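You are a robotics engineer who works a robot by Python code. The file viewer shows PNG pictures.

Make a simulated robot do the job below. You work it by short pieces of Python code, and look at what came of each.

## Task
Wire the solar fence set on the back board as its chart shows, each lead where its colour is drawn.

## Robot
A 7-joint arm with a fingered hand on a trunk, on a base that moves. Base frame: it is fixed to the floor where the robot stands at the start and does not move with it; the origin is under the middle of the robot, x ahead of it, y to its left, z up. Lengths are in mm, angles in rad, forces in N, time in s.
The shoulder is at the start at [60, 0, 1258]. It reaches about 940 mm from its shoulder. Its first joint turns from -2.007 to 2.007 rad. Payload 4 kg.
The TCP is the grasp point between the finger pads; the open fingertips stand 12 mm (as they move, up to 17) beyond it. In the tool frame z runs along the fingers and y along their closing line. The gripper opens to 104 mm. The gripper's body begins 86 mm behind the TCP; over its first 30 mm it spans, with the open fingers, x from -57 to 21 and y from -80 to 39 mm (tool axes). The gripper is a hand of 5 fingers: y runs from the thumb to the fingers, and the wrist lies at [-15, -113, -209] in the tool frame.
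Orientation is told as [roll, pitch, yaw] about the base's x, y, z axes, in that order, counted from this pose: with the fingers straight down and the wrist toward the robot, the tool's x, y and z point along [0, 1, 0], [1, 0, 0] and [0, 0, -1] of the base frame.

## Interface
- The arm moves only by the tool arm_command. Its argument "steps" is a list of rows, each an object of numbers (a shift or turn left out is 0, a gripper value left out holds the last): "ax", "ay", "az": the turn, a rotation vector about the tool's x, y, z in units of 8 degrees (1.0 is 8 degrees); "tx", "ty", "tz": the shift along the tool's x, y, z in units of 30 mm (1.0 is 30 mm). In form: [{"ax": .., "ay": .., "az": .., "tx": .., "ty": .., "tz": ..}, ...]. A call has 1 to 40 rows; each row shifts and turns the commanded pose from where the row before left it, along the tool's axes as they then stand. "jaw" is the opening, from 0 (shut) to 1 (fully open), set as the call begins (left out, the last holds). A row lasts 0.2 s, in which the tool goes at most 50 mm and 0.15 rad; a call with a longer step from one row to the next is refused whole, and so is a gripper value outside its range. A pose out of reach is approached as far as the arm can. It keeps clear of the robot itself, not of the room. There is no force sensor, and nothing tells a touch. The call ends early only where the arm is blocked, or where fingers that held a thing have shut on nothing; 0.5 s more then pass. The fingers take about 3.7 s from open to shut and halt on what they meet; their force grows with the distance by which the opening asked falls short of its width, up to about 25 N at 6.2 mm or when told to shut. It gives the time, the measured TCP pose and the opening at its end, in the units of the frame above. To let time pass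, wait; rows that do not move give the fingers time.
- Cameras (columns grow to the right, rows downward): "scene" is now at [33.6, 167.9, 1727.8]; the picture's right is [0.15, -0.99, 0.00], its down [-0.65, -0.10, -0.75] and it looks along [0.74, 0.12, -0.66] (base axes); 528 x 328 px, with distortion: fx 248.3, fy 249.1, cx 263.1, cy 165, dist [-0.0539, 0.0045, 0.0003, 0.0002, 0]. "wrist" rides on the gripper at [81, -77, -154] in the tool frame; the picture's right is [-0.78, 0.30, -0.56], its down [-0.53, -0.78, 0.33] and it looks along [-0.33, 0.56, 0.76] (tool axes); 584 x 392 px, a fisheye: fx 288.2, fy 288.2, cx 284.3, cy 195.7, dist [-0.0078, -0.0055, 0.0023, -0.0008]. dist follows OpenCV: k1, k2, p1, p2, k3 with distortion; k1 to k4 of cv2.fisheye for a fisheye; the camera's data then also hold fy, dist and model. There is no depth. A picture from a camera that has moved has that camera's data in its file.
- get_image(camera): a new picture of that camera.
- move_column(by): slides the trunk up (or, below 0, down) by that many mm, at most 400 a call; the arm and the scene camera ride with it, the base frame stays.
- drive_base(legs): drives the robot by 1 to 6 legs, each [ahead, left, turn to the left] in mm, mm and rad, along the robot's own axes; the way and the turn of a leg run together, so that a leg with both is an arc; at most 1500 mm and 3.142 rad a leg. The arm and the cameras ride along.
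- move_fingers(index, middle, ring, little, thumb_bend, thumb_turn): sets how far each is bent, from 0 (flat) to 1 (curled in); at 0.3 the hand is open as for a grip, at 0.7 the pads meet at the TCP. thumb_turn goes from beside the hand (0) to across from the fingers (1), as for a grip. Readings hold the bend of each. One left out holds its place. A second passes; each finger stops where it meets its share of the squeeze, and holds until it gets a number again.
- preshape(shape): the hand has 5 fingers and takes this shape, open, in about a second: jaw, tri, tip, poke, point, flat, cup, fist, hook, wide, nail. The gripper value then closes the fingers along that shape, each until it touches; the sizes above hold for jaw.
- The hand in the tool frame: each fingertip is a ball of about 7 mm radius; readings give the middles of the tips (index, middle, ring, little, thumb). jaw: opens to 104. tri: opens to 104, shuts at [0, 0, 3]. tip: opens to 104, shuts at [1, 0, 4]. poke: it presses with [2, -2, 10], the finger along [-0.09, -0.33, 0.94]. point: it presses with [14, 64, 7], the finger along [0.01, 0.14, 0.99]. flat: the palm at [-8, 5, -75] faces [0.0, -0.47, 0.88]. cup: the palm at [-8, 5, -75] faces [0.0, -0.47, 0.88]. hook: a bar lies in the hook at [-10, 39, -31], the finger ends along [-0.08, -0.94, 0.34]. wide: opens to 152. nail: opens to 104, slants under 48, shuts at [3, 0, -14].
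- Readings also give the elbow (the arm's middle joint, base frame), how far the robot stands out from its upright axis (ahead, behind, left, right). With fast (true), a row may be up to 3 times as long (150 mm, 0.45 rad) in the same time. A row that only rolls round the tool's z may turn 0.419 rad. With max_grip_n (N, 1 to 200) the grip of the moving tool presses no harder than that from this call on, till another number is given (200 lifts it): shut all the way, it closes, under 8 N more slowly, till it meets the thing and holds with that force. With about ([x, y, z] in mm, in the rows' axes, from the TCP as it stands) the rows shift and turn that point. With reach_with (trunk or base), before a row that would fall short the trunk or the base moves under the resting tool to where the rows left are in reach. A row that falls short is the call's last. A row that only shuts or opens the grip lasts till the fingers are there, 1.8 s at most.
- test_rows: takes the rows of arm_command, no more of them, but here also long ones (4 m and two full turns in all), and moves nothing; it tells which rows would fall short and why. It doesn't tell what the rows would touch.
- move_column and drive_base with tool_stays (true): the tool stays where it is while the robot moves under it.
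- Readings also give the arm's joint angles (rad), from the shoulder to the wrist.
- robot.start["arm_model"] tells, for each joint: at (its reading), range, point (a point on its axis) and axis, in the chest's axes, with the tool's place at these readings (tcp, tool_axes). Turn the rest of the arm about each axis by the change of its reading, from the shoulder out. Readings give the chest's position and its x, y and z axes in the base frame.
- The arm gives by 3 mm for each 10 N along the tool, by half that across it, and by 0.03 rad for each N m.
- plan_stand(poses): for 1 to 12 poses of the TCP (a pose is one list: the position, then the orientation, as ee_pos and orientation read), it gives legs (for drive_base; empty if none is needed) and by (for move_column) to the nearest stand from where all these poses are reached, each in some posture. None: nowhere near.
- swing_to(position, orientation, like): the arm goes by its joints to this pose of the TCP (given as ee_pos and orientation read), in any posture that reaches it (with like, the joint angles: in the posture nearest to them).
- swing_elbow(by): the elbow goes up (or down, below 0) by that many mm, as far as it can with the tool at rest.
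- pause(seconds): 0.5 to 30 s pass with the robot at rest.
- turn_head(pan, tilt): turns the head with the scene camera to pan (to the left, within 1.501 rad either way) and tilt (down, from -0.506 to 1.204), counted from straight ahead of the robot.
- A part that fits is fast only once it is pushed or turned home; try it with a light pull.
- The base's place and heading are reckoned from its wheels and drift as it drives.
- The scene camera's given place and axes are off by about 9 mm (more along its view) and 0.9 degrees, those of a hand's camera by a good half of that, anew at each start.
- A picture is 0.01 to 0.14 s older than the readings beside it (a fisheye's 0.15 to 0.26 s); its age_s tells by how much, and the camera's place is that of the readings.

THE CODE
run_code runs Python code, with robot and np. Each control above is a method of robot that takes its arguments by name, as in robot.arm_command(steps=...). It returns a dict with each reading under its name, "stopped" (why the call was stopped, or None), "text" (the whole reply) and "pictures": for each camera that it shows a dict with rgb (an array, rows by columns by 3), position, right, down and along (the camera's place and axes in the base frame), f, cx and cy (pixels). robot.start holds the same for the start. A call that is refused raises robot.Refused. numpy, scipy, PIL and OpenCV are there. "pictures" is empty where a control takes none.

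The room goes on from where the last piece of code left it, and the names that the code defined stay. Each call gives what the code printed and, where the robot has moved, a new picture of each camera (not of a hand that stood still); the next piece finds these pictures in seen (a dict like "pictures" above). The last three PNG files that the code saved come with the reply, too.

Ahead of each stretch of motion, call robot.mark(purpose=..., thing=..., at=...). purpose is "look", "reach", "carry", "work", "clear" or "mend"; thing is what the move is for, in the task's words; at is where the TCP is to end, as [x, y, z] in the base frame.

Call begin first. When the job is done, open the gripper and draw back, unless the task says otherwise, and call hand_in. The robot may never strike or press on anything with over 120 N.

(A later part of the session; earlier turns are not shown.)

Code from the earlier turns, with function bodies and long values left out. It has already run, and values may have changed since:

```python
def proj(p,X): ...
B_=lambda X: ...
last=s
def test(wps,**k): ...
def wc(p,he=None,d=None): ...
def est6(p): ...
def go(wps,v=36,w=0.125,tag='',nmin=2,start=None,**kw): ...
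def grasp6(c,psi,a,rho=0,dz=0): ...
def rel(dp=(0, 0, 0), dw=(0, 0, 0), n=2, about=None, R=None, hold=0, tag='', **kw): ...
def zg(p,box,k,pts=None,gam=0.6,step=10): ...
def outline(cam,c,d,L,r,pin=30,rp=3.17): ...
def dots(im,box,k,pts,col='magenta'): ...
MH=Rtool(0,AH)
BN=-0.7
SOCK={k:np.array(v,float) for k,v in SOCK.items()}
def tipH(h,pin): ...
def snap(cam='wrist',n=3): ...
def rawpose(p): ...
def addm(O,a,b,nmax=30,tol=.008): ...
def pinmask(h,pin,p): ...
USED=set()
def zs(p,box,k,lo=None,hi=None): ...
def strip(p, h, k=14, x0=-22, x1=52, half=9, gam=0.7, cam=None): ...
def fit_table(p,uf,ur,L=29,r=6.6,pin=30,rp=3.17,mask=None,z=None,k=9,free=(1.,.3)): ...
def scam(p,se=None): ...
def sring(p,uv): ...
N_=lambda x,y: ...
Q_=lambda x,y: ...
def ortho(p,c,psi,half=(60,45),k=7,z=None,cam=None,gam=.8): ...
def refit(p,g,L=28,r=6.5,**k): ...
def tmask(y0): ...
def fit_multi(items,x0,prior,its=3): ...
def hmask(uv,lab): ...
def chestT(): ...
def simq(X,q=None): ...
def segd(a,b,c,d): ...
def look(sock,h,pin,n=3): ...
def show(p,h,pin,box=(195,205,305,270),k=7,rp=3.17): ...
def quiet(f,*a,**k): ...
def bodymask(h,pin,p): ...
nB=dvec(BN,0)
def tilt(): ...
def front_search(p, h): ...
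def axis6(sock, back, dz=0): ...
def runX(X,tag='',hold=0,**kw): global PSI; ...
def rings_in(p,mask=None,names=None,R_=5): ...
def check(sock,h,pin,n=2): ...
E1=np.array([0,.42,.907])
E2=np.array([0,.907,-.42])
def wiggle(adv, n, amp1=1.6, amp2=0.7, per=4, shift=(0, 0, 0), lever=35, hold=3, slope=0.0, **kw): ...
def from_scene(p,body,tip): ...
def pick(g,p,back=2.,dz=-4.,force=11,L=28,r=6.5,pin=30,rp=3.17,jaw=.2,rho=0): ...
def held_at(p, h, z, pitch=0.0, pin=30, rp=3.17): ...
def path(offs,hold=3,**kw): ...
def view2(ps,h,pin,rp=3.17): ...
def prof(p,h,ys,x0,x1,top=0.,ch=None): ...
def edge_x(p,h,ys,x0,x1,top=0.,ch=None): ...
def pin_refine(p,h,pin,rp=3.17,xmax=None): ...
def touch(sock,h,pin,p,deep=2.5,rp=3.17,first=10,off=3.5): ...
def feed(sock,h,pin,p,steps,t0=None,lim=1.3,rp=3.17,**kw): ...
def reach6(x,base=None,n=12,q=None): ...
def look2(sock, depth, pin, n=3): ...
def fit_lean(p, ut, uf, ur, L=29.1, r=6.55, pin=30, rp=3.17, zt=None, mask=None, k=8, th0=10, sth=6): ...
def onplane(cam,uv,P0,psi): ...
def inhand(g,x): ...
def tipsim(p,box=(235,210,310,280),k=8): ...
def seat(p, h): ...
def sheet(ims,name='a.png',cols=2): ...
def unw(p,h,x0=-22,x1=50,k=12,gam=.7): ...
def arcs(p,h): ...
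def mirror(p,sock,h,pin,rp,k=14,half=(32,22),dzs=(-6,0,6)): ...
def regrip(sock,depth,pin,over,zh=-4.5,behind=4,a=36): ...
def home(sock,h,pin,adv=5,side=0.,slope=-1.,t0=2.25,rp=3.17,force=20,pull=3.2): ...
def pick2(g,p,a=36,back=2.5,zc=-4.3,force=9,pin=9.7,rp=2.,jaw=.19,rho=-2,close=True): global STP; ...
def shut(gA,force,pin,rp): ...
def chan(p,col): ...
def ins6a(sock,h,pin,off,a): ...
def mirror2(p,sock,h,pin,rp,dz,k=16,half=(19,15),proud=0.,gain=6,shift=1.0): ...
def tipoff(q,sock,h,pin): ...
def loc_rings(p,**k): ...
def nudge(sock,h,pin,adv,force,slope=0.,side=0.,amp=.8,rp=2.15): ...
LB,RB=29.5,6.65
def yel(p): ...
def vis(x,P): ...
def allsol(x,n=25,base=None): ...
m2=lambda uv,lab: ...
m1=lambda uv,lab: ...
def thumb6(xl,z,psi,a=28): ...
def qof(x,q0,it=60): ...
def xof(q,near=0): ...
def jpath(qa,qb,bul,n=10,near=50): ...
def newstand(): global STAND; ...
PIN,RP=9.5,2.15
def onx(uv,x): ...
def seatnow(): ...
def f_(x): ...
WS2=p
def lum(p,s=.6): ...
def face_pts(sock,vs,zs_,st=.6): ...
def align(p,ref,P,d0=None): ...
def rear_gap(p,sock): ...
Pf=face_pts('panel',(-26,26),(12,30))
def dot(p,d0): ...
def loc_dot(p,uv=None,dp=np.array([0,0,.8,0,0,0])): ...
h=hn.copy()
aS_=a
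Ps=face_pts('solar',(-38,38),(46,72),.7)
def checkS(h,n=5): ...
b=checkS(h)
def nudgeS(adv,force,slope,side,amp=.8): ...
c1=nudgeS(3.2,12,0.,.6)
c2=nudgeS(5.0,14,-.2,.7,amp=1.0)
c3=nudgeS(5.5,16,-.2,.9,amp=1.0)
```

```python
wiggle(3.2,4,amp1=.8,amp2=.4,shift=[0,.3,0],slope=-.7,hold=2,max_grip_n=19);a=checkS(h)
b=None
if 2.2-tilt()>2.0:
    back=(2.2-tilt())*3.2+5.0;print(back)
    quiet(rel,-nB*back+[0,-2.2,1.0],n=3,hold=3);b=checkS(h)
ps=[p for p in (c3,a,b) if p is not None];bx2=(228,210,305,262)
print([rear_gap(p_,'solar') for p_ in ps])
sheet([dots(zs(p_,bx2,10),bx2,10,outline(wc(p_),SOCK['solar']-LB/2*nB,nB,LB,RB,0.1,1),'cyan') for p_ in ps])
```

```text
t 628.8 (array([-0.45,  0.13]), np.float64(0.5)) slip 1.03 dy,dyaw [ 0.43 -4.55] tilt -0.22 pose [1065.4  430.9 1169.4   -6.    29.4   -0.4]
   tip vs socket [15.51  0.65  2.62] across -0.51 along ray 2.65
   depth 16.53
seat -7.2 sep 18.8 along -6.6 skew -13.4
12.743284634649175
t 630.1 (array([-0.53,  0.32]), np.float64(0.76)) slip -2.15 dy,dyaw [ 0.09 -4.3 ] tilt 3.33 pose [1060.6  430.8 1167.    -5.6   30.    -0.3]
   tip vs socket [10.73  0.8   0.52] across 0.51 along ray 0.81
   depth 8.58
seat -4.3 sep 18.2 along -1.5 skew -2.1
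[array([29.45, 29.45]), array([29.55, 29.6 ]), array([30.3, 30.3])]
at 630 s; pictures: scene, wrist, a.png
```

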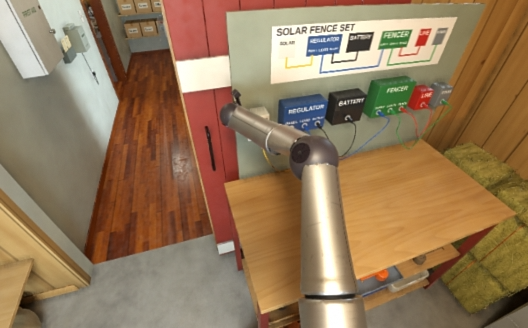

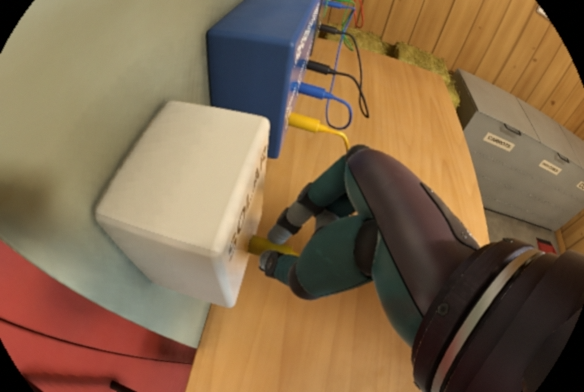

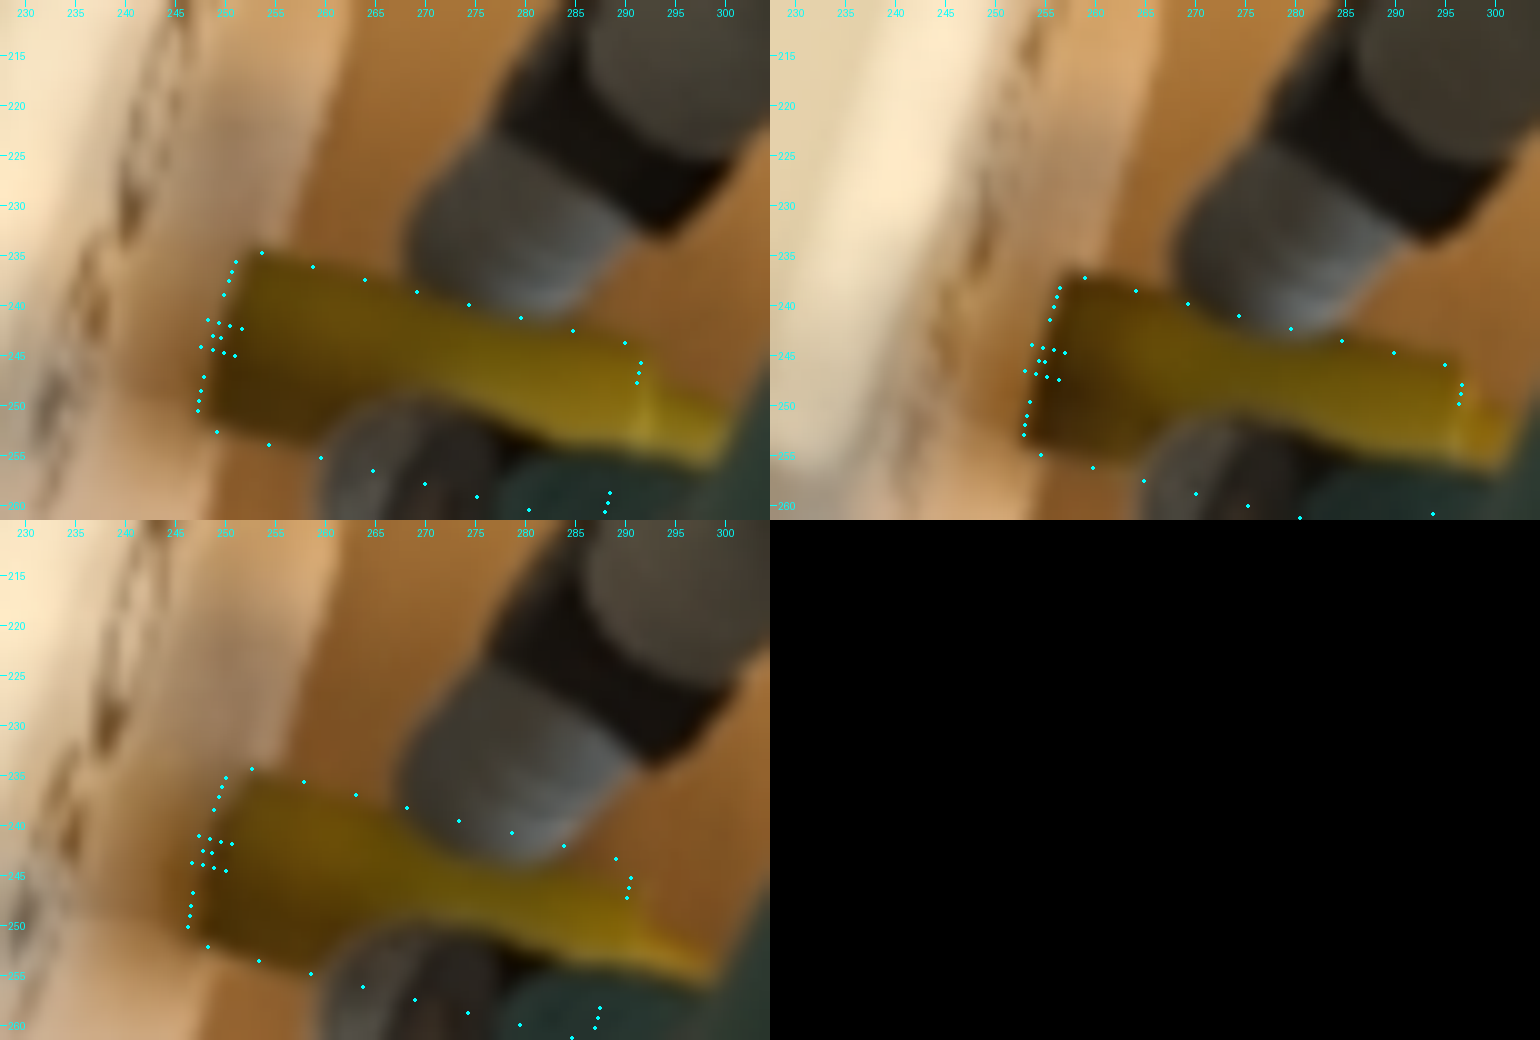

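```python
c0=est6(b);xf=np.array([800,520,1215,0,36,0.])
wps=[c0+[-14,0,30,0,0,0],c0+[-85,10,44,1,1,0],xf]
t=test(wps,start=c0)
robot.mark(purpose='clear',thing='yellow plug in SOLAR',at=B_(xf[:3]).round().tolist())
quiet(rel,nB*3.4,n=1,hold=1)
quiet(rel,[0,0,0],n=1,hold=2,jaw=.23);USED.add('solar')
q=snap('wrist',6);print(align(q,aS_,Ps,aS_['d']),last['fingertips'][::4],tilt(),est6(q),rear_gap(q,'solar'))
if last['finger_gap']>18 and 'would fall short' not in t['text']:
    go(wps,v=30,start=est6(q),hold=3)
WE=snap('wrist',8);SE_=snap('scene',8)
sheet([dots(zs(q,bx2,10),bx2,10,outline(wc(q),SOCK['solar']-LB/2*nB,nB,LB,RB,0.1,1),'cyan'),zg(q,(260,0,380,150),6,gam=.9)])
zg(SE_,(230,5,480,200),7,gam=.9).save('s.png')
```

```text
10 rows: every row is in reach
fingertips at the last pose, as now bent (base frame): [[383.0, 876.0, 1211.0], [341.0, 859.0, 1255.0], [325.0, 850.0, 1251.0], [313.0, 845.0, 1248.0], [371.0, 891.0, 1211.0]]
(array([-0.82, -0.18]), np.float64(0.74)) [[-0.1, 19.9, 4.1], [0.3, -20.0, 3.2]] 2.38697627615227 [1060.359  430.831 1165.76    -5.68    29.591   -0.275] [24.95 24.8 ]
t 635.7 pose [ 800.3  519.9 1211.9   -0.3   36.3   -0.3] gap 25.3 q [0.614, 0.452, 1.045, 2.005, 1.689, -1.194, -0.192] elbow [ 443.  461. 1575.] chest [ 262.  548. 1259.]
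   err [ 0.34 -0.06 -3.1  -0.29  0.33 -0.34] tilt 1.2
at 636 s; pictures: scene, wrist, a.png, s.png
```

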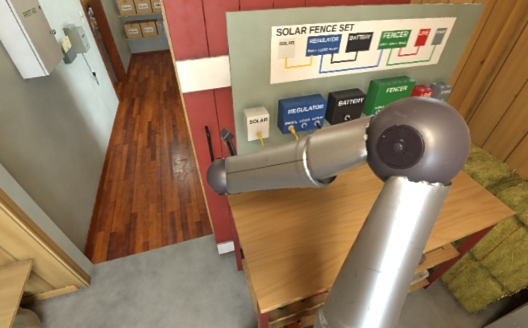

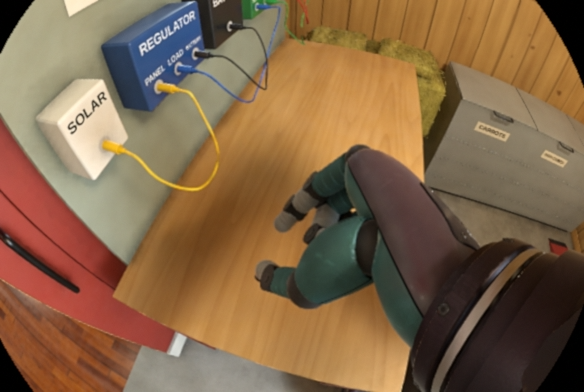

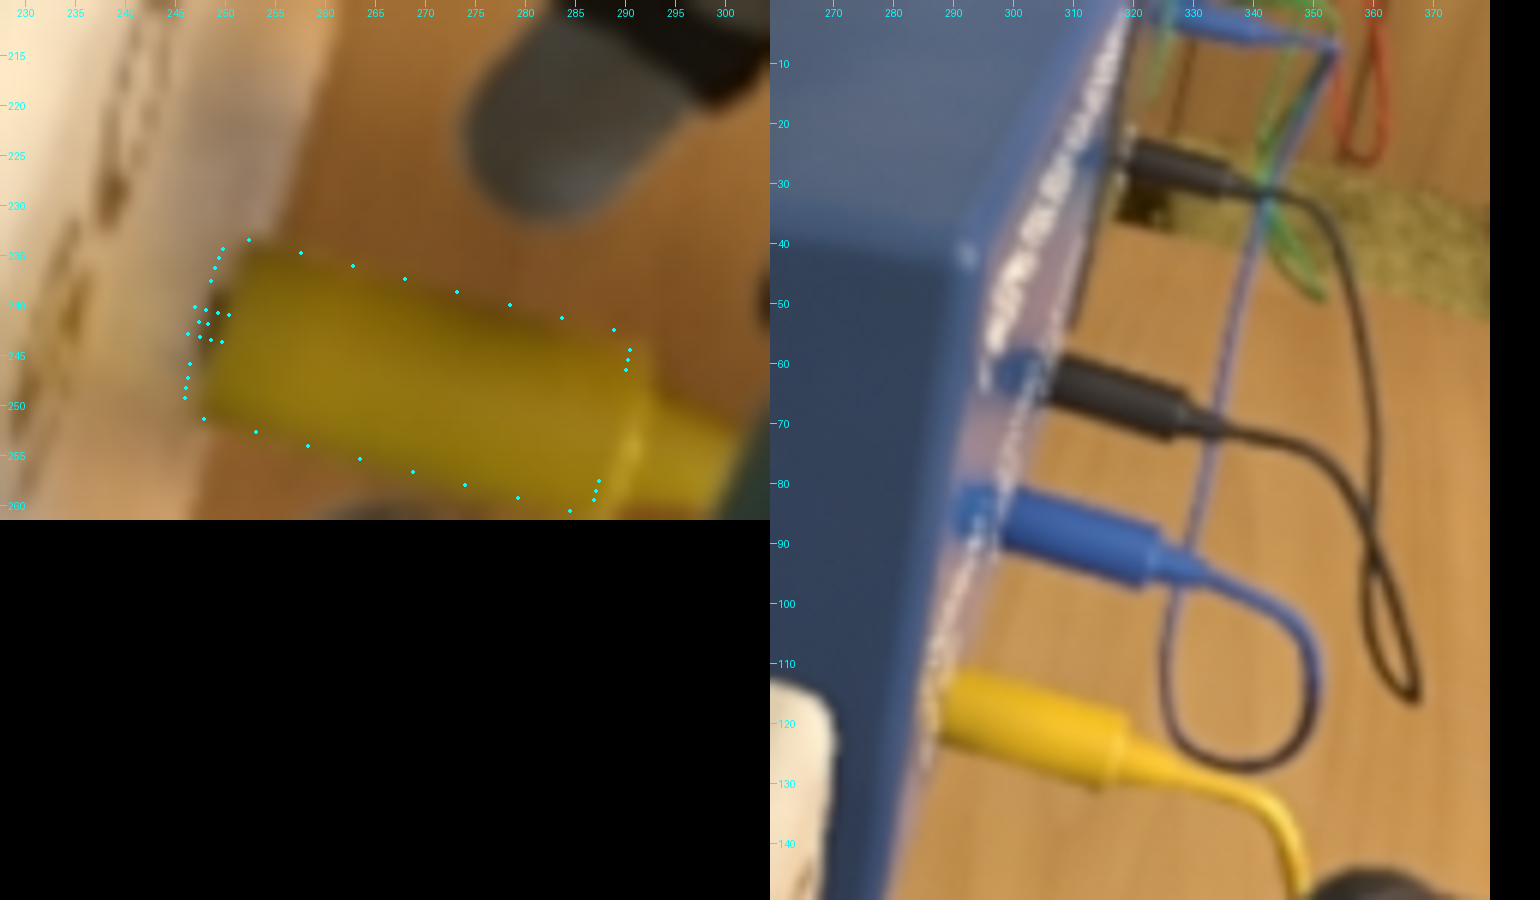

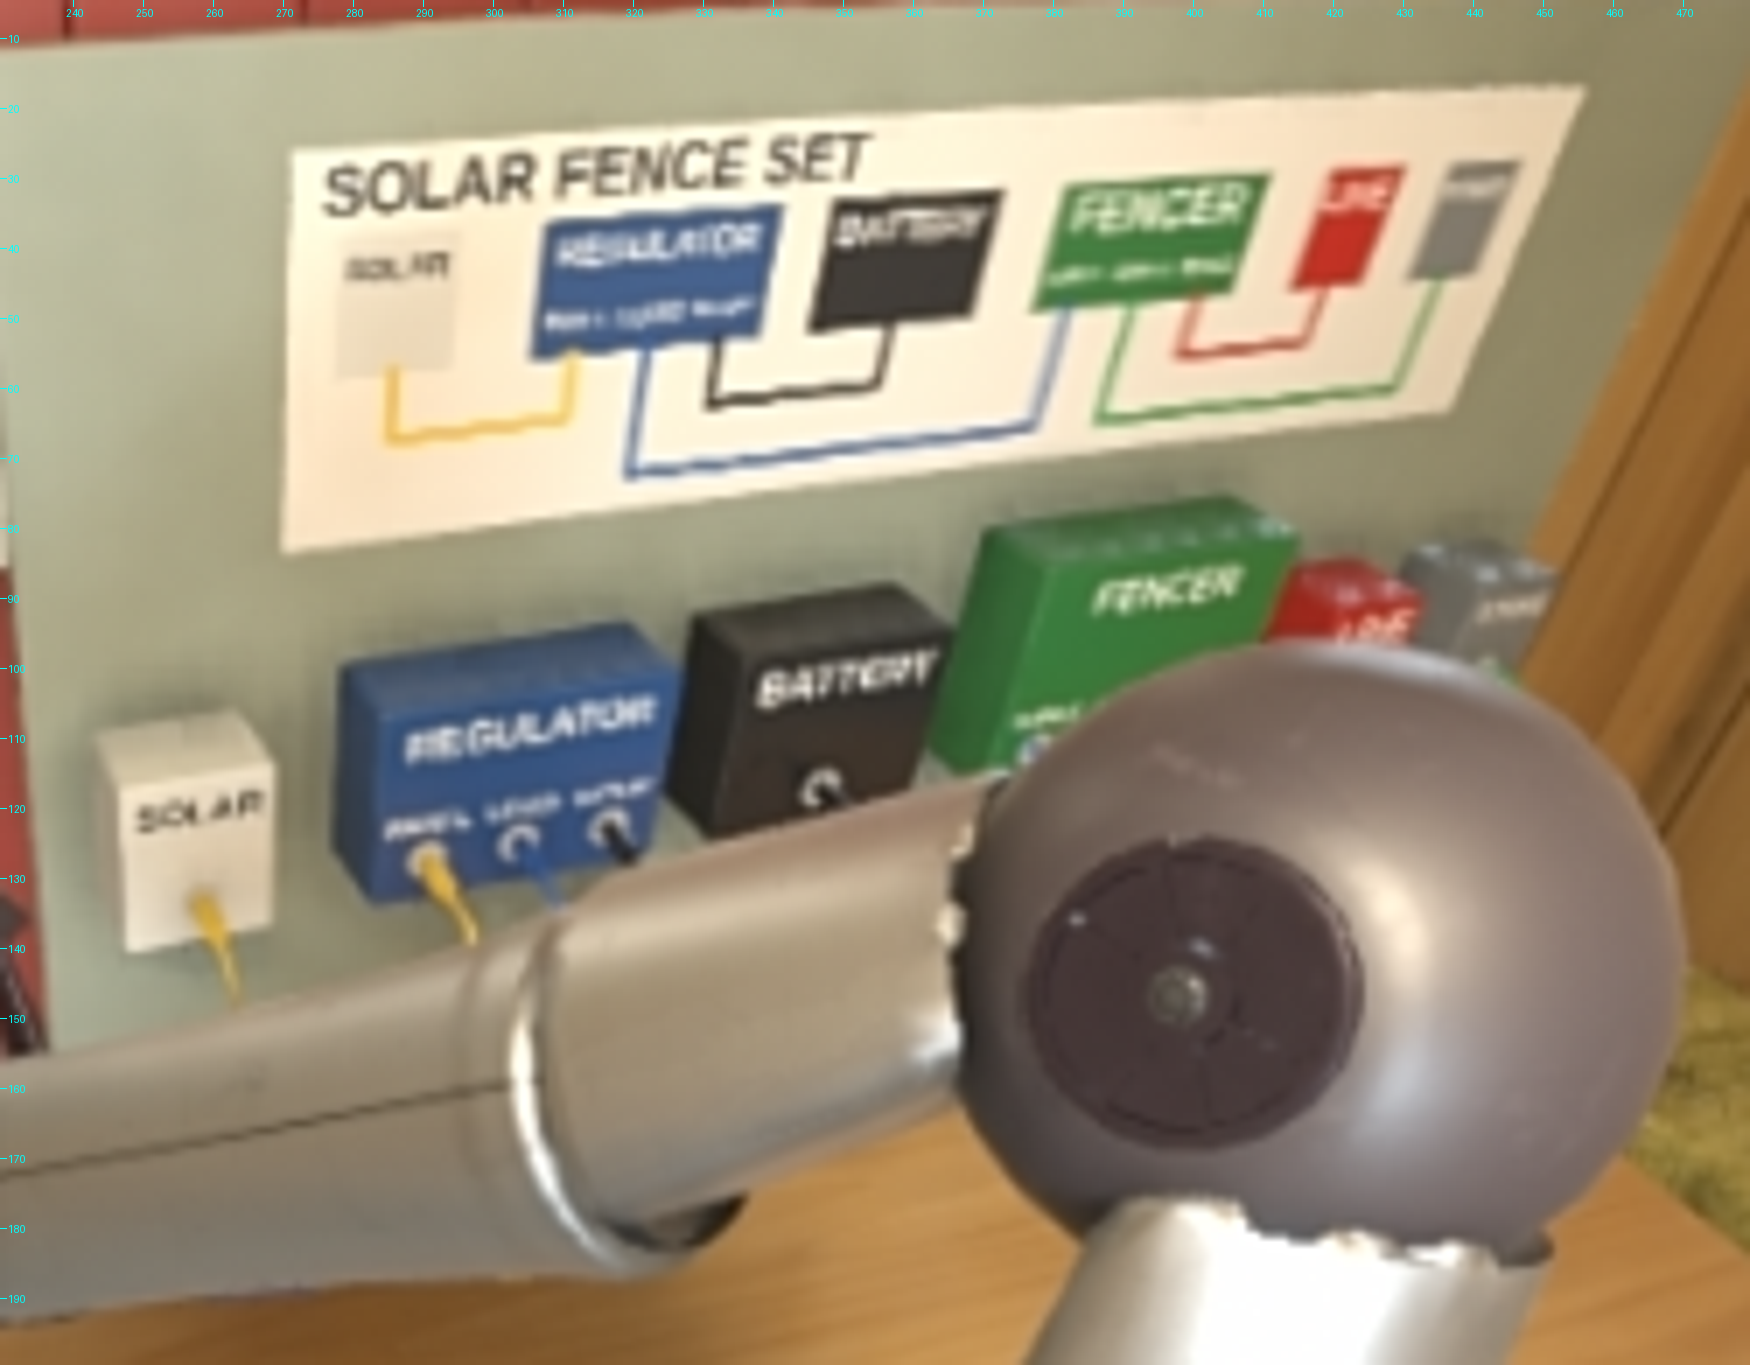

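```python
qS=q
ims=[]
for p_ in (c3,b,qS):
    for n in ('solar','panel','load','rbat'):
        uv=proj(wc(p_),SOCK[n]);bb=(int(uv[0]-14),int(uv[1]-16),int(uv[0]+16),int(uv[1]+16));ims.append(zs(p_,bb,15))
sheet(ims,cols=4)
```

```text
at 636 s; pictures: a.png
```

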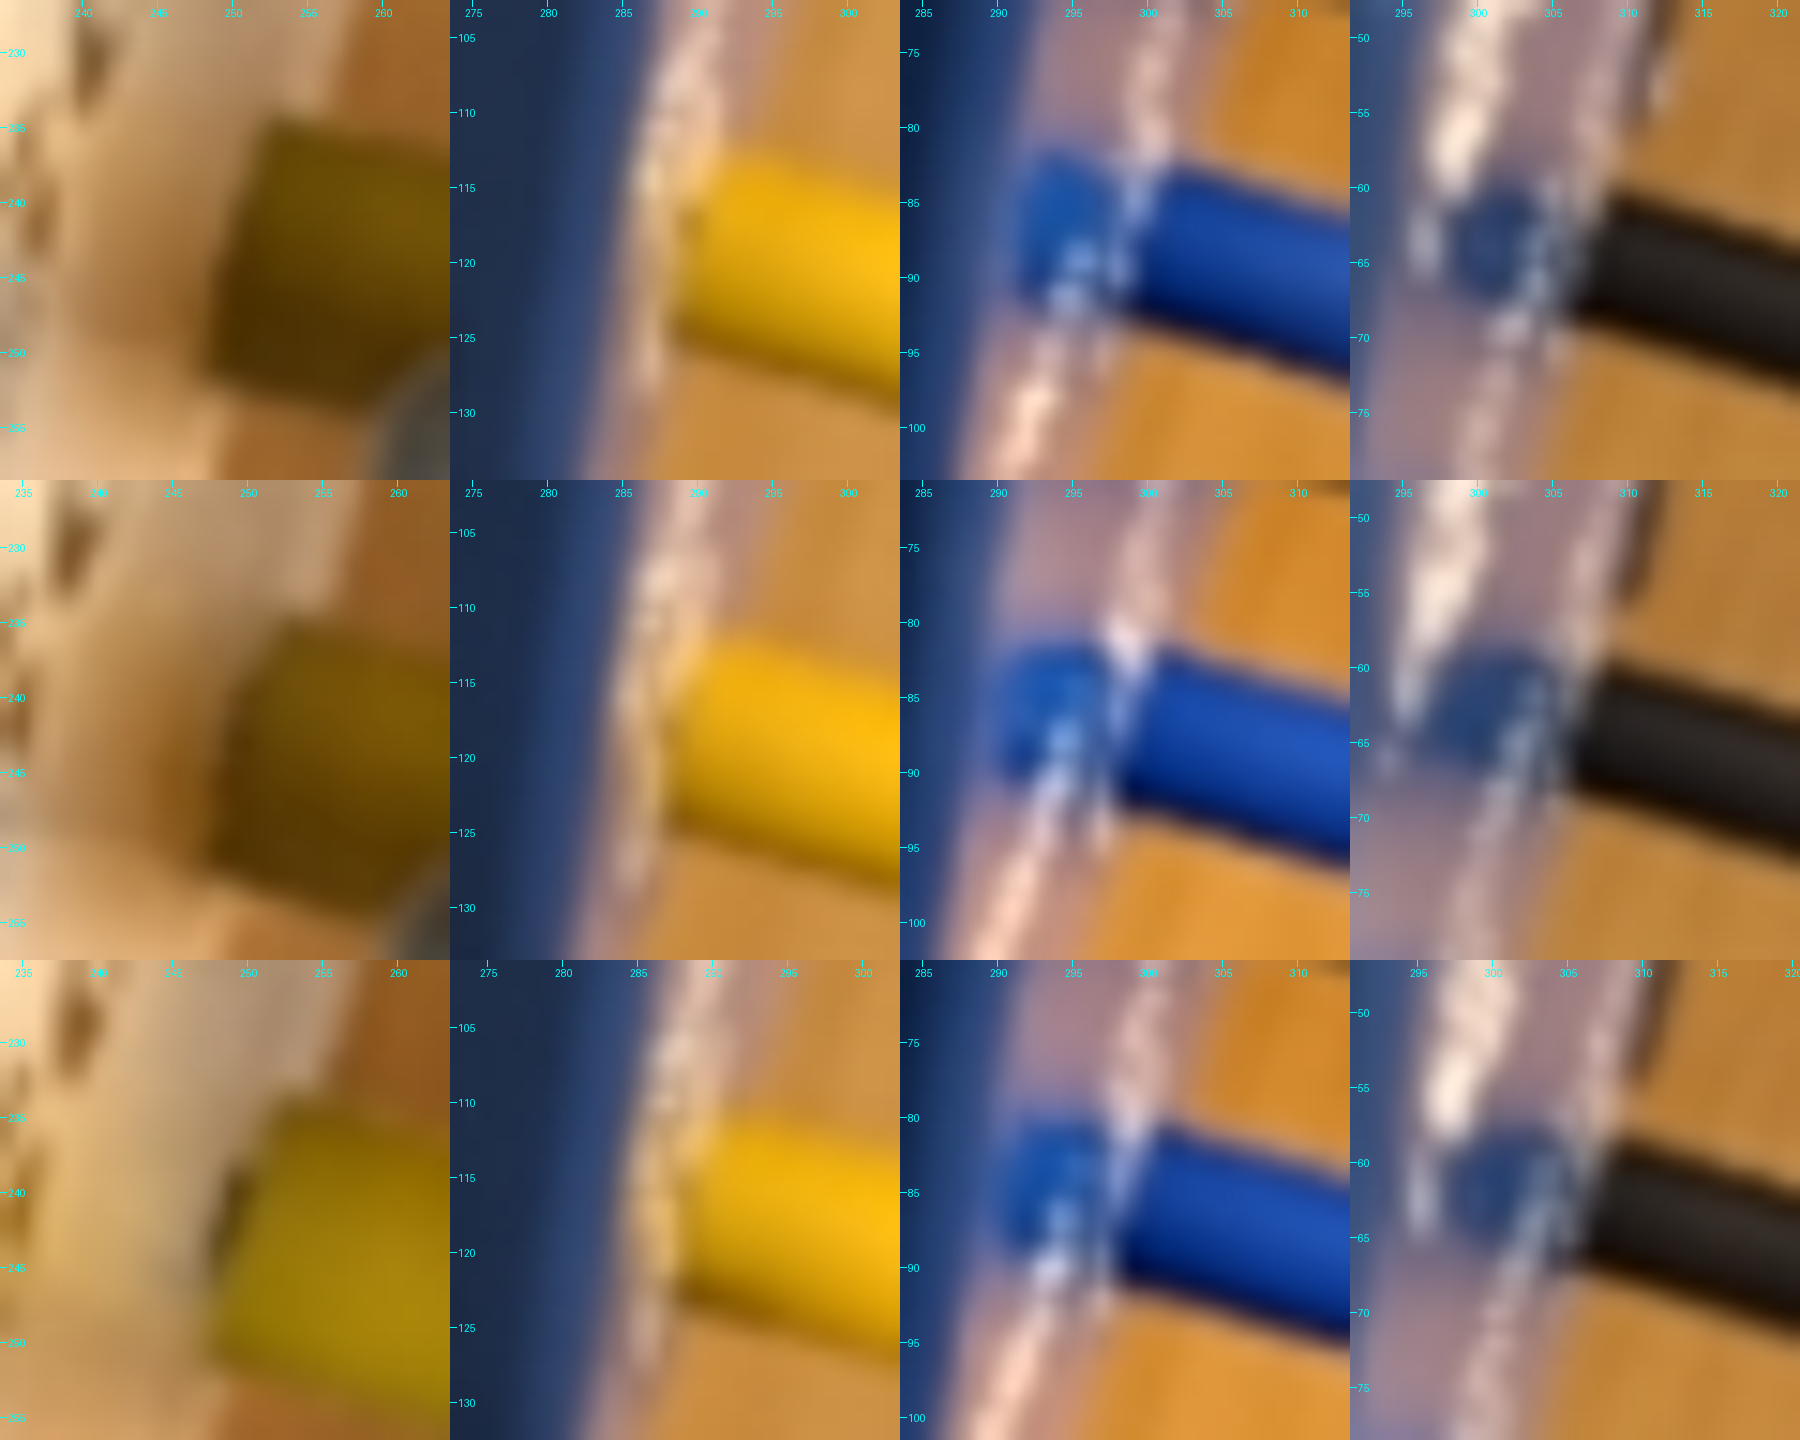

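```python
def grip6(sock,gap=1.,a=35,zh=-6.0): return grasp6(SOCK[sock]-(gap+LB/2+4)*nB+[0,.4,0],BN,a,dz=-zh-2.7)
tg=grip6('solar',1.2)
robot.mark(purpose='mend',thing='yellow plug in SOLAR: press it home again',at=B_(tg[:3]).round().tolist())
x0=est6(WE);wps=[tg+[-85,10,46,0,0,0],tg+[-12,0,28,0,0,0]]
go(wps,v=30,start=x0,hold=3,jaw=.2)
p=snap('wrist',5);print(align(p,aS_,Ps,aS_['d']),est6(p))
bx3=(205,215,300,275)
sheet([dots(zs(p,bx3,10),bx3,10,outline(wc(p),SOCK['solar']-LB/2*nB,nB,LB,RB,0.1,1),'cyan')])
```

```text
t 638.6 pose [1045.9  430.5 1192.1   -0.3   34.7    0.2] gap 19.5 q [0.375, 1.026, 0.826, 1.045, 1.545, -1.173, -0.726] elbow [ 596.  432. 1440.] chest [ 262.  548. 1259.]
   err [-0.47  0.24  1.18  0.13 -0.28  0.17] tilt 2.19
(array([-0.6 ,  0.24]), np.float64(0.96)) [1046.229  430.854 1192.681   -0.291   34.748    0.187]
at 639 s; pictures: scene, wrist, a.png
```

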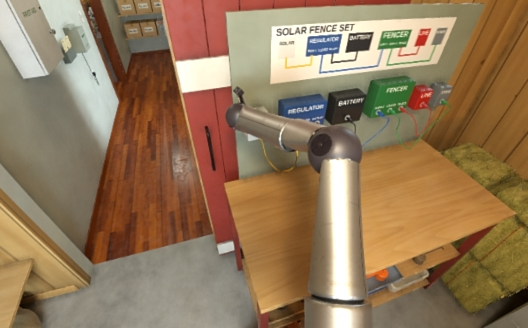

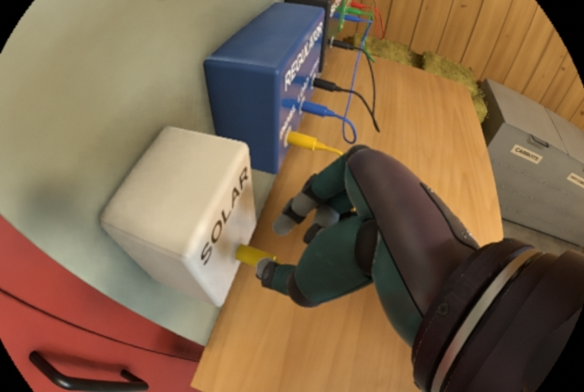

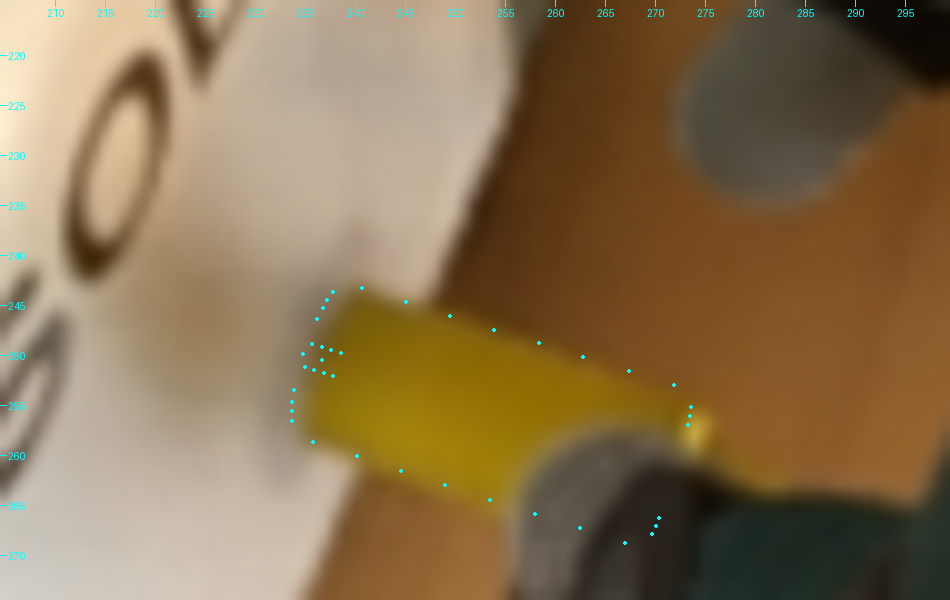

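```python
quiet(go,[tg+[-3,0,11,0,0,0],tg],v=9,start=est6(p),hold=2)
p1=snap('wrist',4);print(align(p1,aS_,Ps,aS_['d']),est6(p1)-tg,tilt())
e=(tg-est6(p1))[:3];e[0]=0
quiet(rel,np.clip(e,-2,2)*.8,n=1,hold=3,jaw=0.0,max_grip_n=18)
p2=snap('wrist',4);print(align(p2,aS_,Ps,aS_['d']),est6(p2)-tg,tilt(),last['fingertips'][::4])
sheet([dots(zs(p_,bx2,10),bx2,10,outline(wc(p_),SOCK['solar']-LB/2*nB,nB,LB,RB,0.1,1),'cyan') for p_ in (p1,p2)])
```

```text
(array([-0.89,  0.27]), np.float64(0.98)) [ 0.214 -0.488 -1.239  0.127  0.2   -0.008] 2.3310569858051955
(array([-1.45,  0.5 ]), np.float64(0.98)) [-0.094  0.003  0.338  0.024  0.183  0.026] 2.080395357508467 [[2.0, 9.6, 3.9], [-0.2, -12.1, 2.2]]
at 642 s; pictures: scene, wrist, a.png
```

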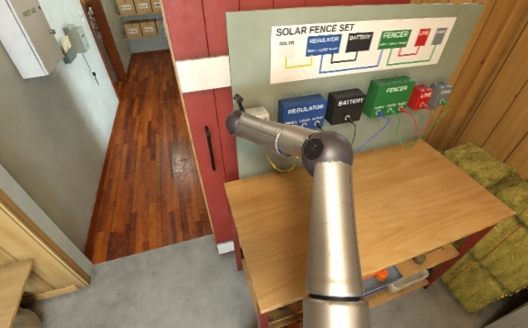

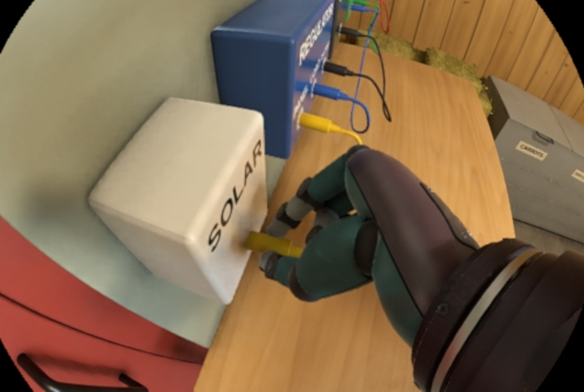

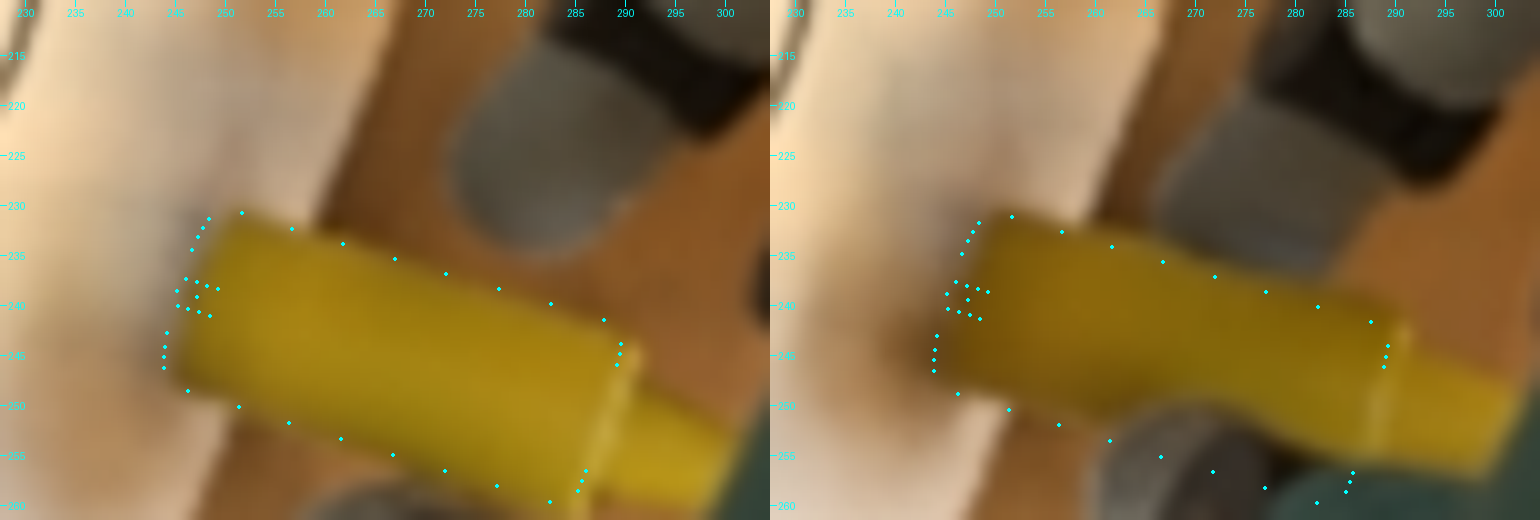

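```python
wiggle(10.5,6,amp1=.8,amp2=.4,shift=[0,2.2,0],slope=-.3,hold=2,lever=25,max_grip_n=20)
p3=snap('wrist',4);print(align(p3,aS_,Ps,aS_['d']),est6(p3)-tg,tilt(),last['fingertips'][::4]);ps=[p2,p3]
if 2.2-tilt()>2.0:
    quiet(rel,-nB*8.0+[0,-1.8,.3],n=2,hold=0)
    quiet(rel,[0,0,0],n=1,hold=3,jaw=.22)
    p4=snap('wrist',5);print(align(p4,aS_,Ps,aS_['d']),est6(p4)-tg,tilt(),last['fingertips'][::4]);ps+=[p1,p4]
sheet([dots(zs(p_,bx2,10),bx2,10,outline(wc(p_),SOCK['solar']-LB/2*nB,nB,LB,RB,0.1,1),'cyan') for p_ in ps])
```

```text
(array([-0.4 ,  0.06]), np.float64(0.99)) [ 3.811  0.694  1.036 -0.262 -0.108  0.143] -0.5822766573187449 [[1.4, 10.1, 3.8], [-3.0, -11.8, 2.0]]
(array([-0.7 , -0.35]), np.float64(0.98)) [3.4   0.275 0.355 0.195 0.295 0.118] 2.1922339382026164 [[0.6, 18.6, 3.9], [-0.1, -20.8, 2.1]]
at 646 s; pictures: scene, wrist, a.png
```

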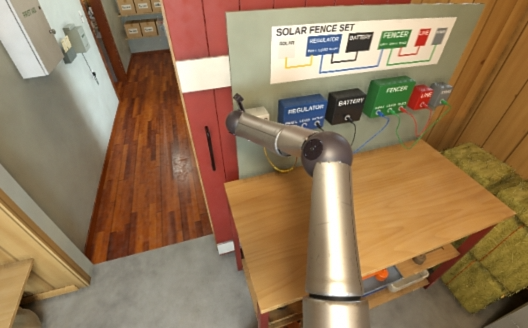

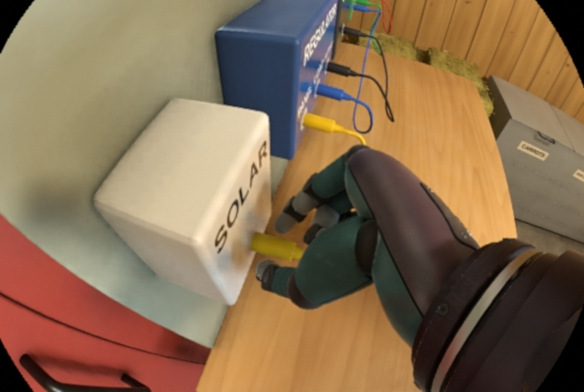

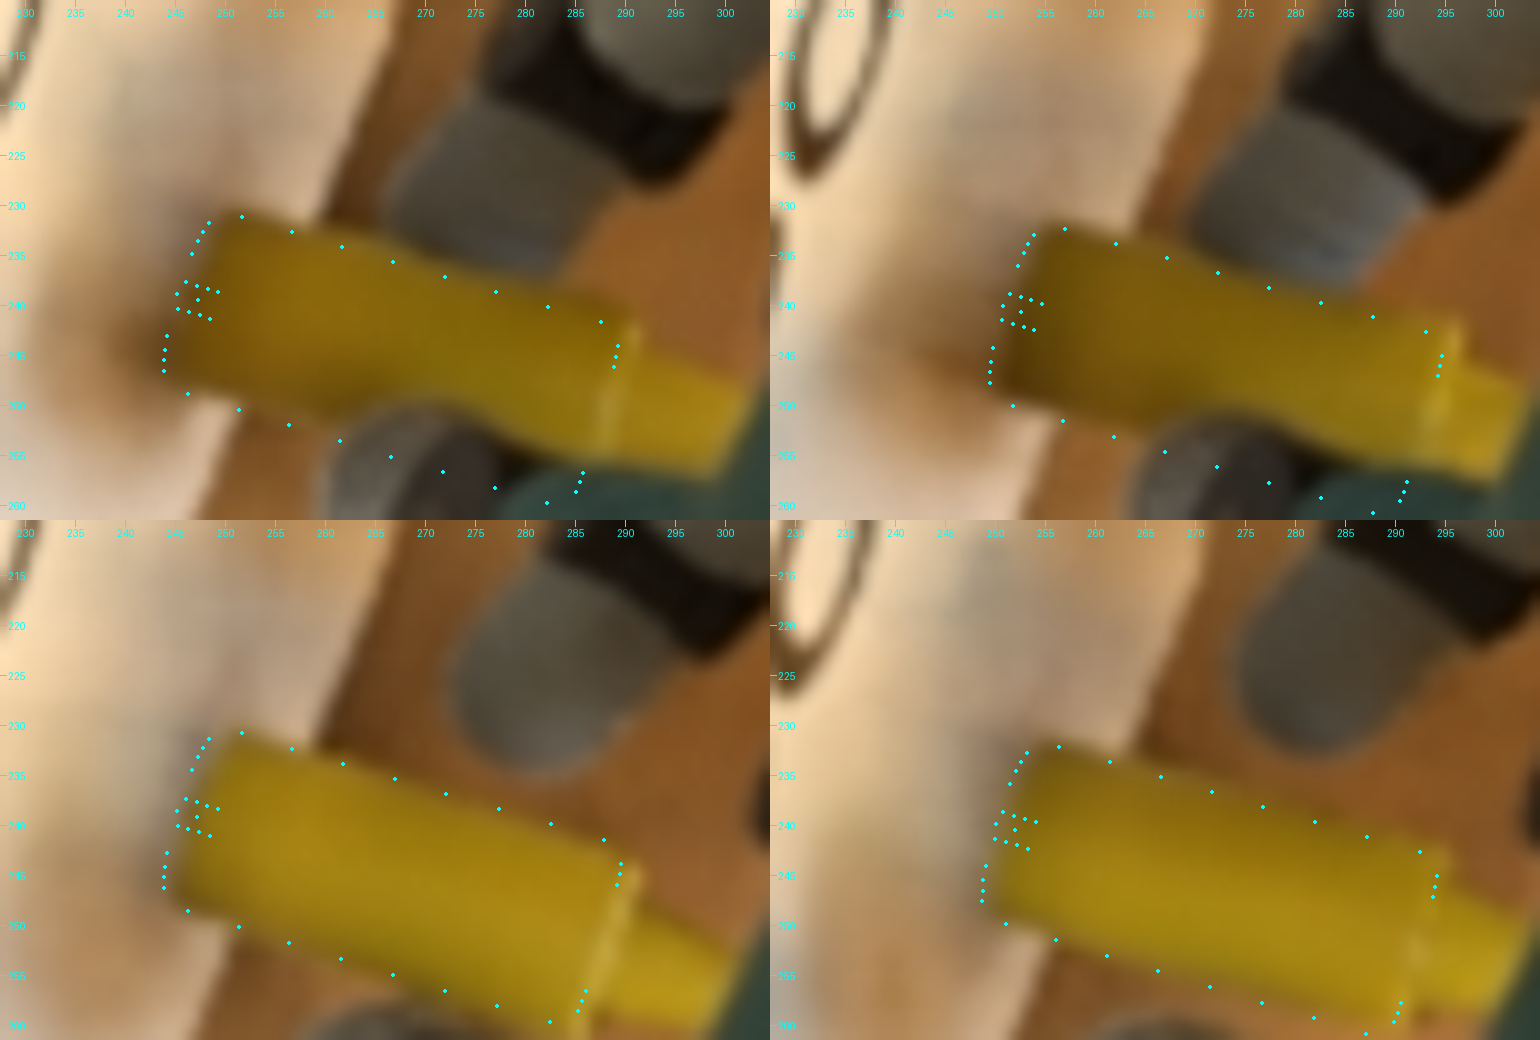

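```python
c0=est6(p4);tg=grip6('panel',1.0)
robot.mark(purpose='mend',thing='yellow plug in PANEL: press it home again',at=B_(tg[:3]).round().tolist())
wps=[c0+[-14,0,28,0,0,0],c0+[-28,-50,40,0,0,0],tg+[-20,18,38,0,0,0],tg+[-12,0,28,0,0,0]]
t=test(wps,v=24,start=c0)
if 'would fall short' not in t['text']:
    go(wps,v=24,start=c0,hold=3,jaw=.2)
p=snap('wrist',5);r_=align(p,WS2,Pf,aS_['d']);print(r_,est6(p)-tg)
sheet([dots(zs(p,bx3,10),bx3,10,outline(wc(p),SOCK['panel']-LB/2*nB,nB,LB,RB,0.1,1),'cyan')])
```

```text
10 rows: every row is in reach
fingertips at the last pose, as now bent (base frame): [[722.0, 813.0, 1186.0], [680.0, 813.0, 1223.0], [662.0, 805.0, 1221.0], [651.0, 799.0, 1220.0], [700.0, 845.0, 1187.0]]
t 648.9 pose [1045.   291.3 1191.1   -0.6   35.    -0.3] gap 17.2 q [0.574, 1.073, 0.836, 0.956, 1.552, -1.018, -0.927] elbow [ 577.  378. 1429.] chest [ 263.  546. 1259.]
   err [-0.61  1.56  0.18 -0.22 -0.05 -0.29] tilt 2.13
(array([-1.83, -0.91]), np.float64(0.95)) [-13.598   0.416  29.517  -0.159  -0.156  -0.203]
at 649 s; pictures: scene, wrist, a.png
```

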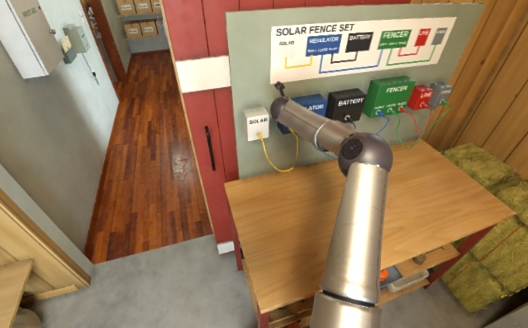

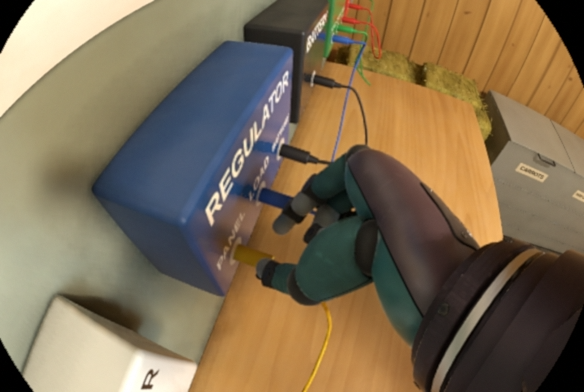

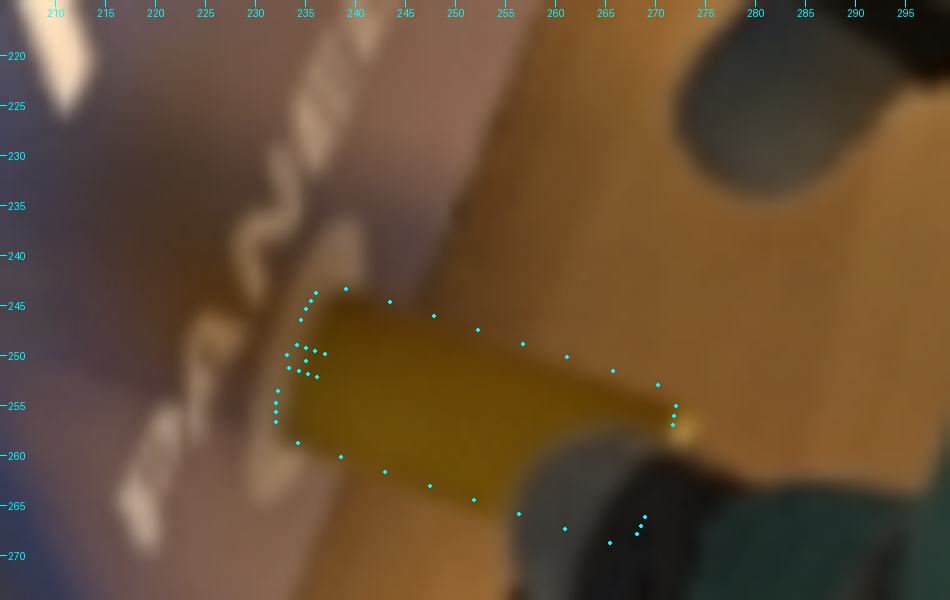

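```python
dP=p['d'].copy()
quiet(go,[tg+[-3,0,11,0,0,0],tg],v=9,start=est6(p),hold=2)
p1=snap('wrist',4);print(align(p1,WS2,Pf,dP),est6(p1)-tg,tilt())
e=(tg-est6(p1))[:3];e[0]=0;e[1]+=.4
quiet(rel,np.clip(e,-2,2)*.8,n=1,hold=3,jaw=0.0,max_grip_n=18)
p2=snap('wrist',4);print(align(p2,WS2,Pf,dP),est6(p2)-tg,tilt(),last['fingertips'][::4])
sheet([dots(zs(p_,bx2,10),bx2,10,outline(wc(p_),SOCK['panel']-LB/2*nB,nB,LB,RB,0.1,1),'cyan') for p_ in (p1,p2)])
```

```text
(array([1.05, 0.31]), np.float64(0.91)) [-0.047 -1.166 -2.132 -0.238 -0.032  0.308] 2.21726804858083
(array([1.24, 0.66]), np.float64(0.91)) [ 0.35   0.985 -0.539 -0.191  0.003  0.333] 2.494914143785988 [[1.0, 10.3, 4.0], [0.2, -12.1, 2.8]]
at 652 s; pictures: scene, wrist, a.png
```

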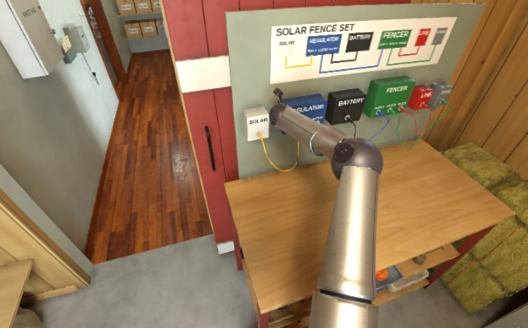

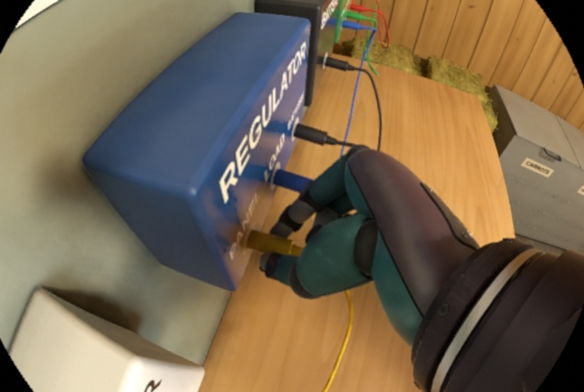

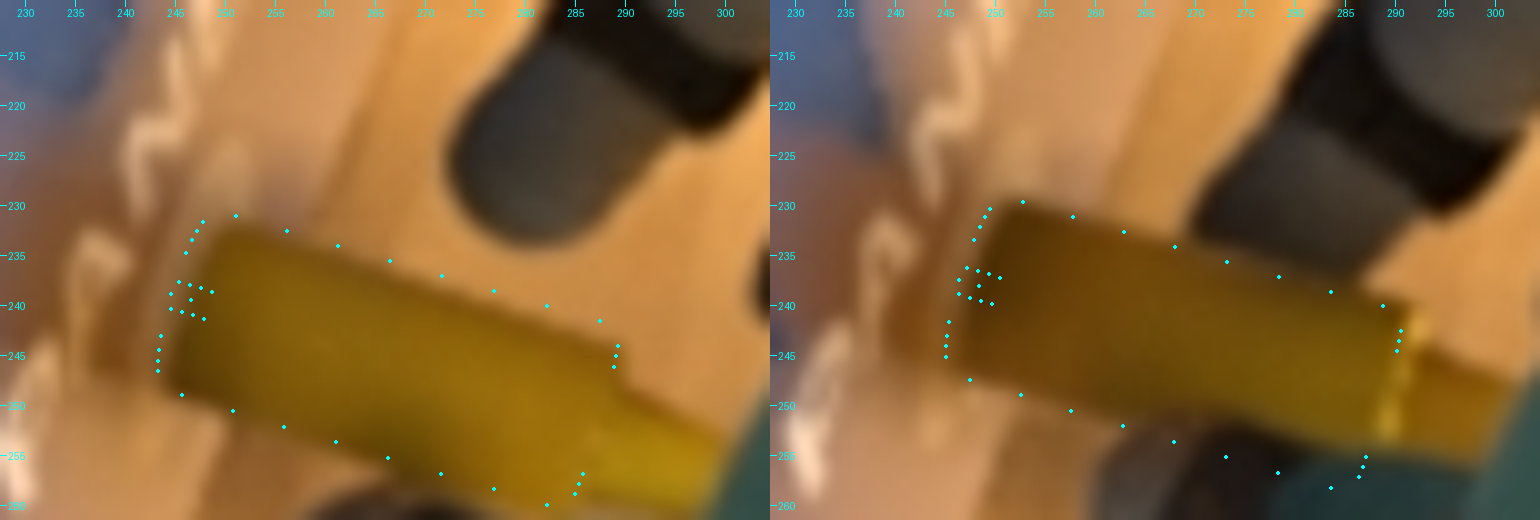

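```python
wiggle(10.5,6,amp1=.8,amp2=.4,shift=[0,2.6,0],slope=0.,hold=2,lever=25,max_grip_n=20)
p3=snap('wrist',4);print(align(p3,WS2,Pf,dP),est6(p3)-tg,tilt(),last['fingertips'][::4]);ps=[p2,p3]
if 2.2-tilt()>2.0:
    quiet(rel,-nB*7.5+[0,-2.3,0],n=2,hold=0)
    quiet(rel,[0,0,0],n=1,hold=3,jaw=.22)
    p4=snap('wrist',5);print(align(p4,WS2,Pf,dP),est6(p4)-tg,tilt(),last['fingertips'][::4]);ps+=[p1,p4]
sheet([dots(zs(p_,bx2,10),bx2,10,outline(wc(p_),SOCK['panel']-LB/2*nB,nB,LB,RB,0.1,1),'cyan') for p_ in ps])
zg(ps[-1],(265,0,385,205),7,gam=.9).save('b.png')
```

```text
(array([0.8 , 0.74]), np.float64(0.87)) [ 3.347  0.939 -0.055 -0.326 -0.446  0.031] -0.2236771613882988 [[0.2, 10.8, 4.0], [-2.6, -10.6, 2.9]]
(array([0.83, 0.74]), np.float64(0.9)) [ 3.294  0.84  -0.142  0.145 -0.113  0.028] 2.21726804858083 [[-0.3, 19.2, 4.3], [-0.8, -20.2, 2.7]]
at 657 s; pictures: scene, wrist, a.png, b.png
```

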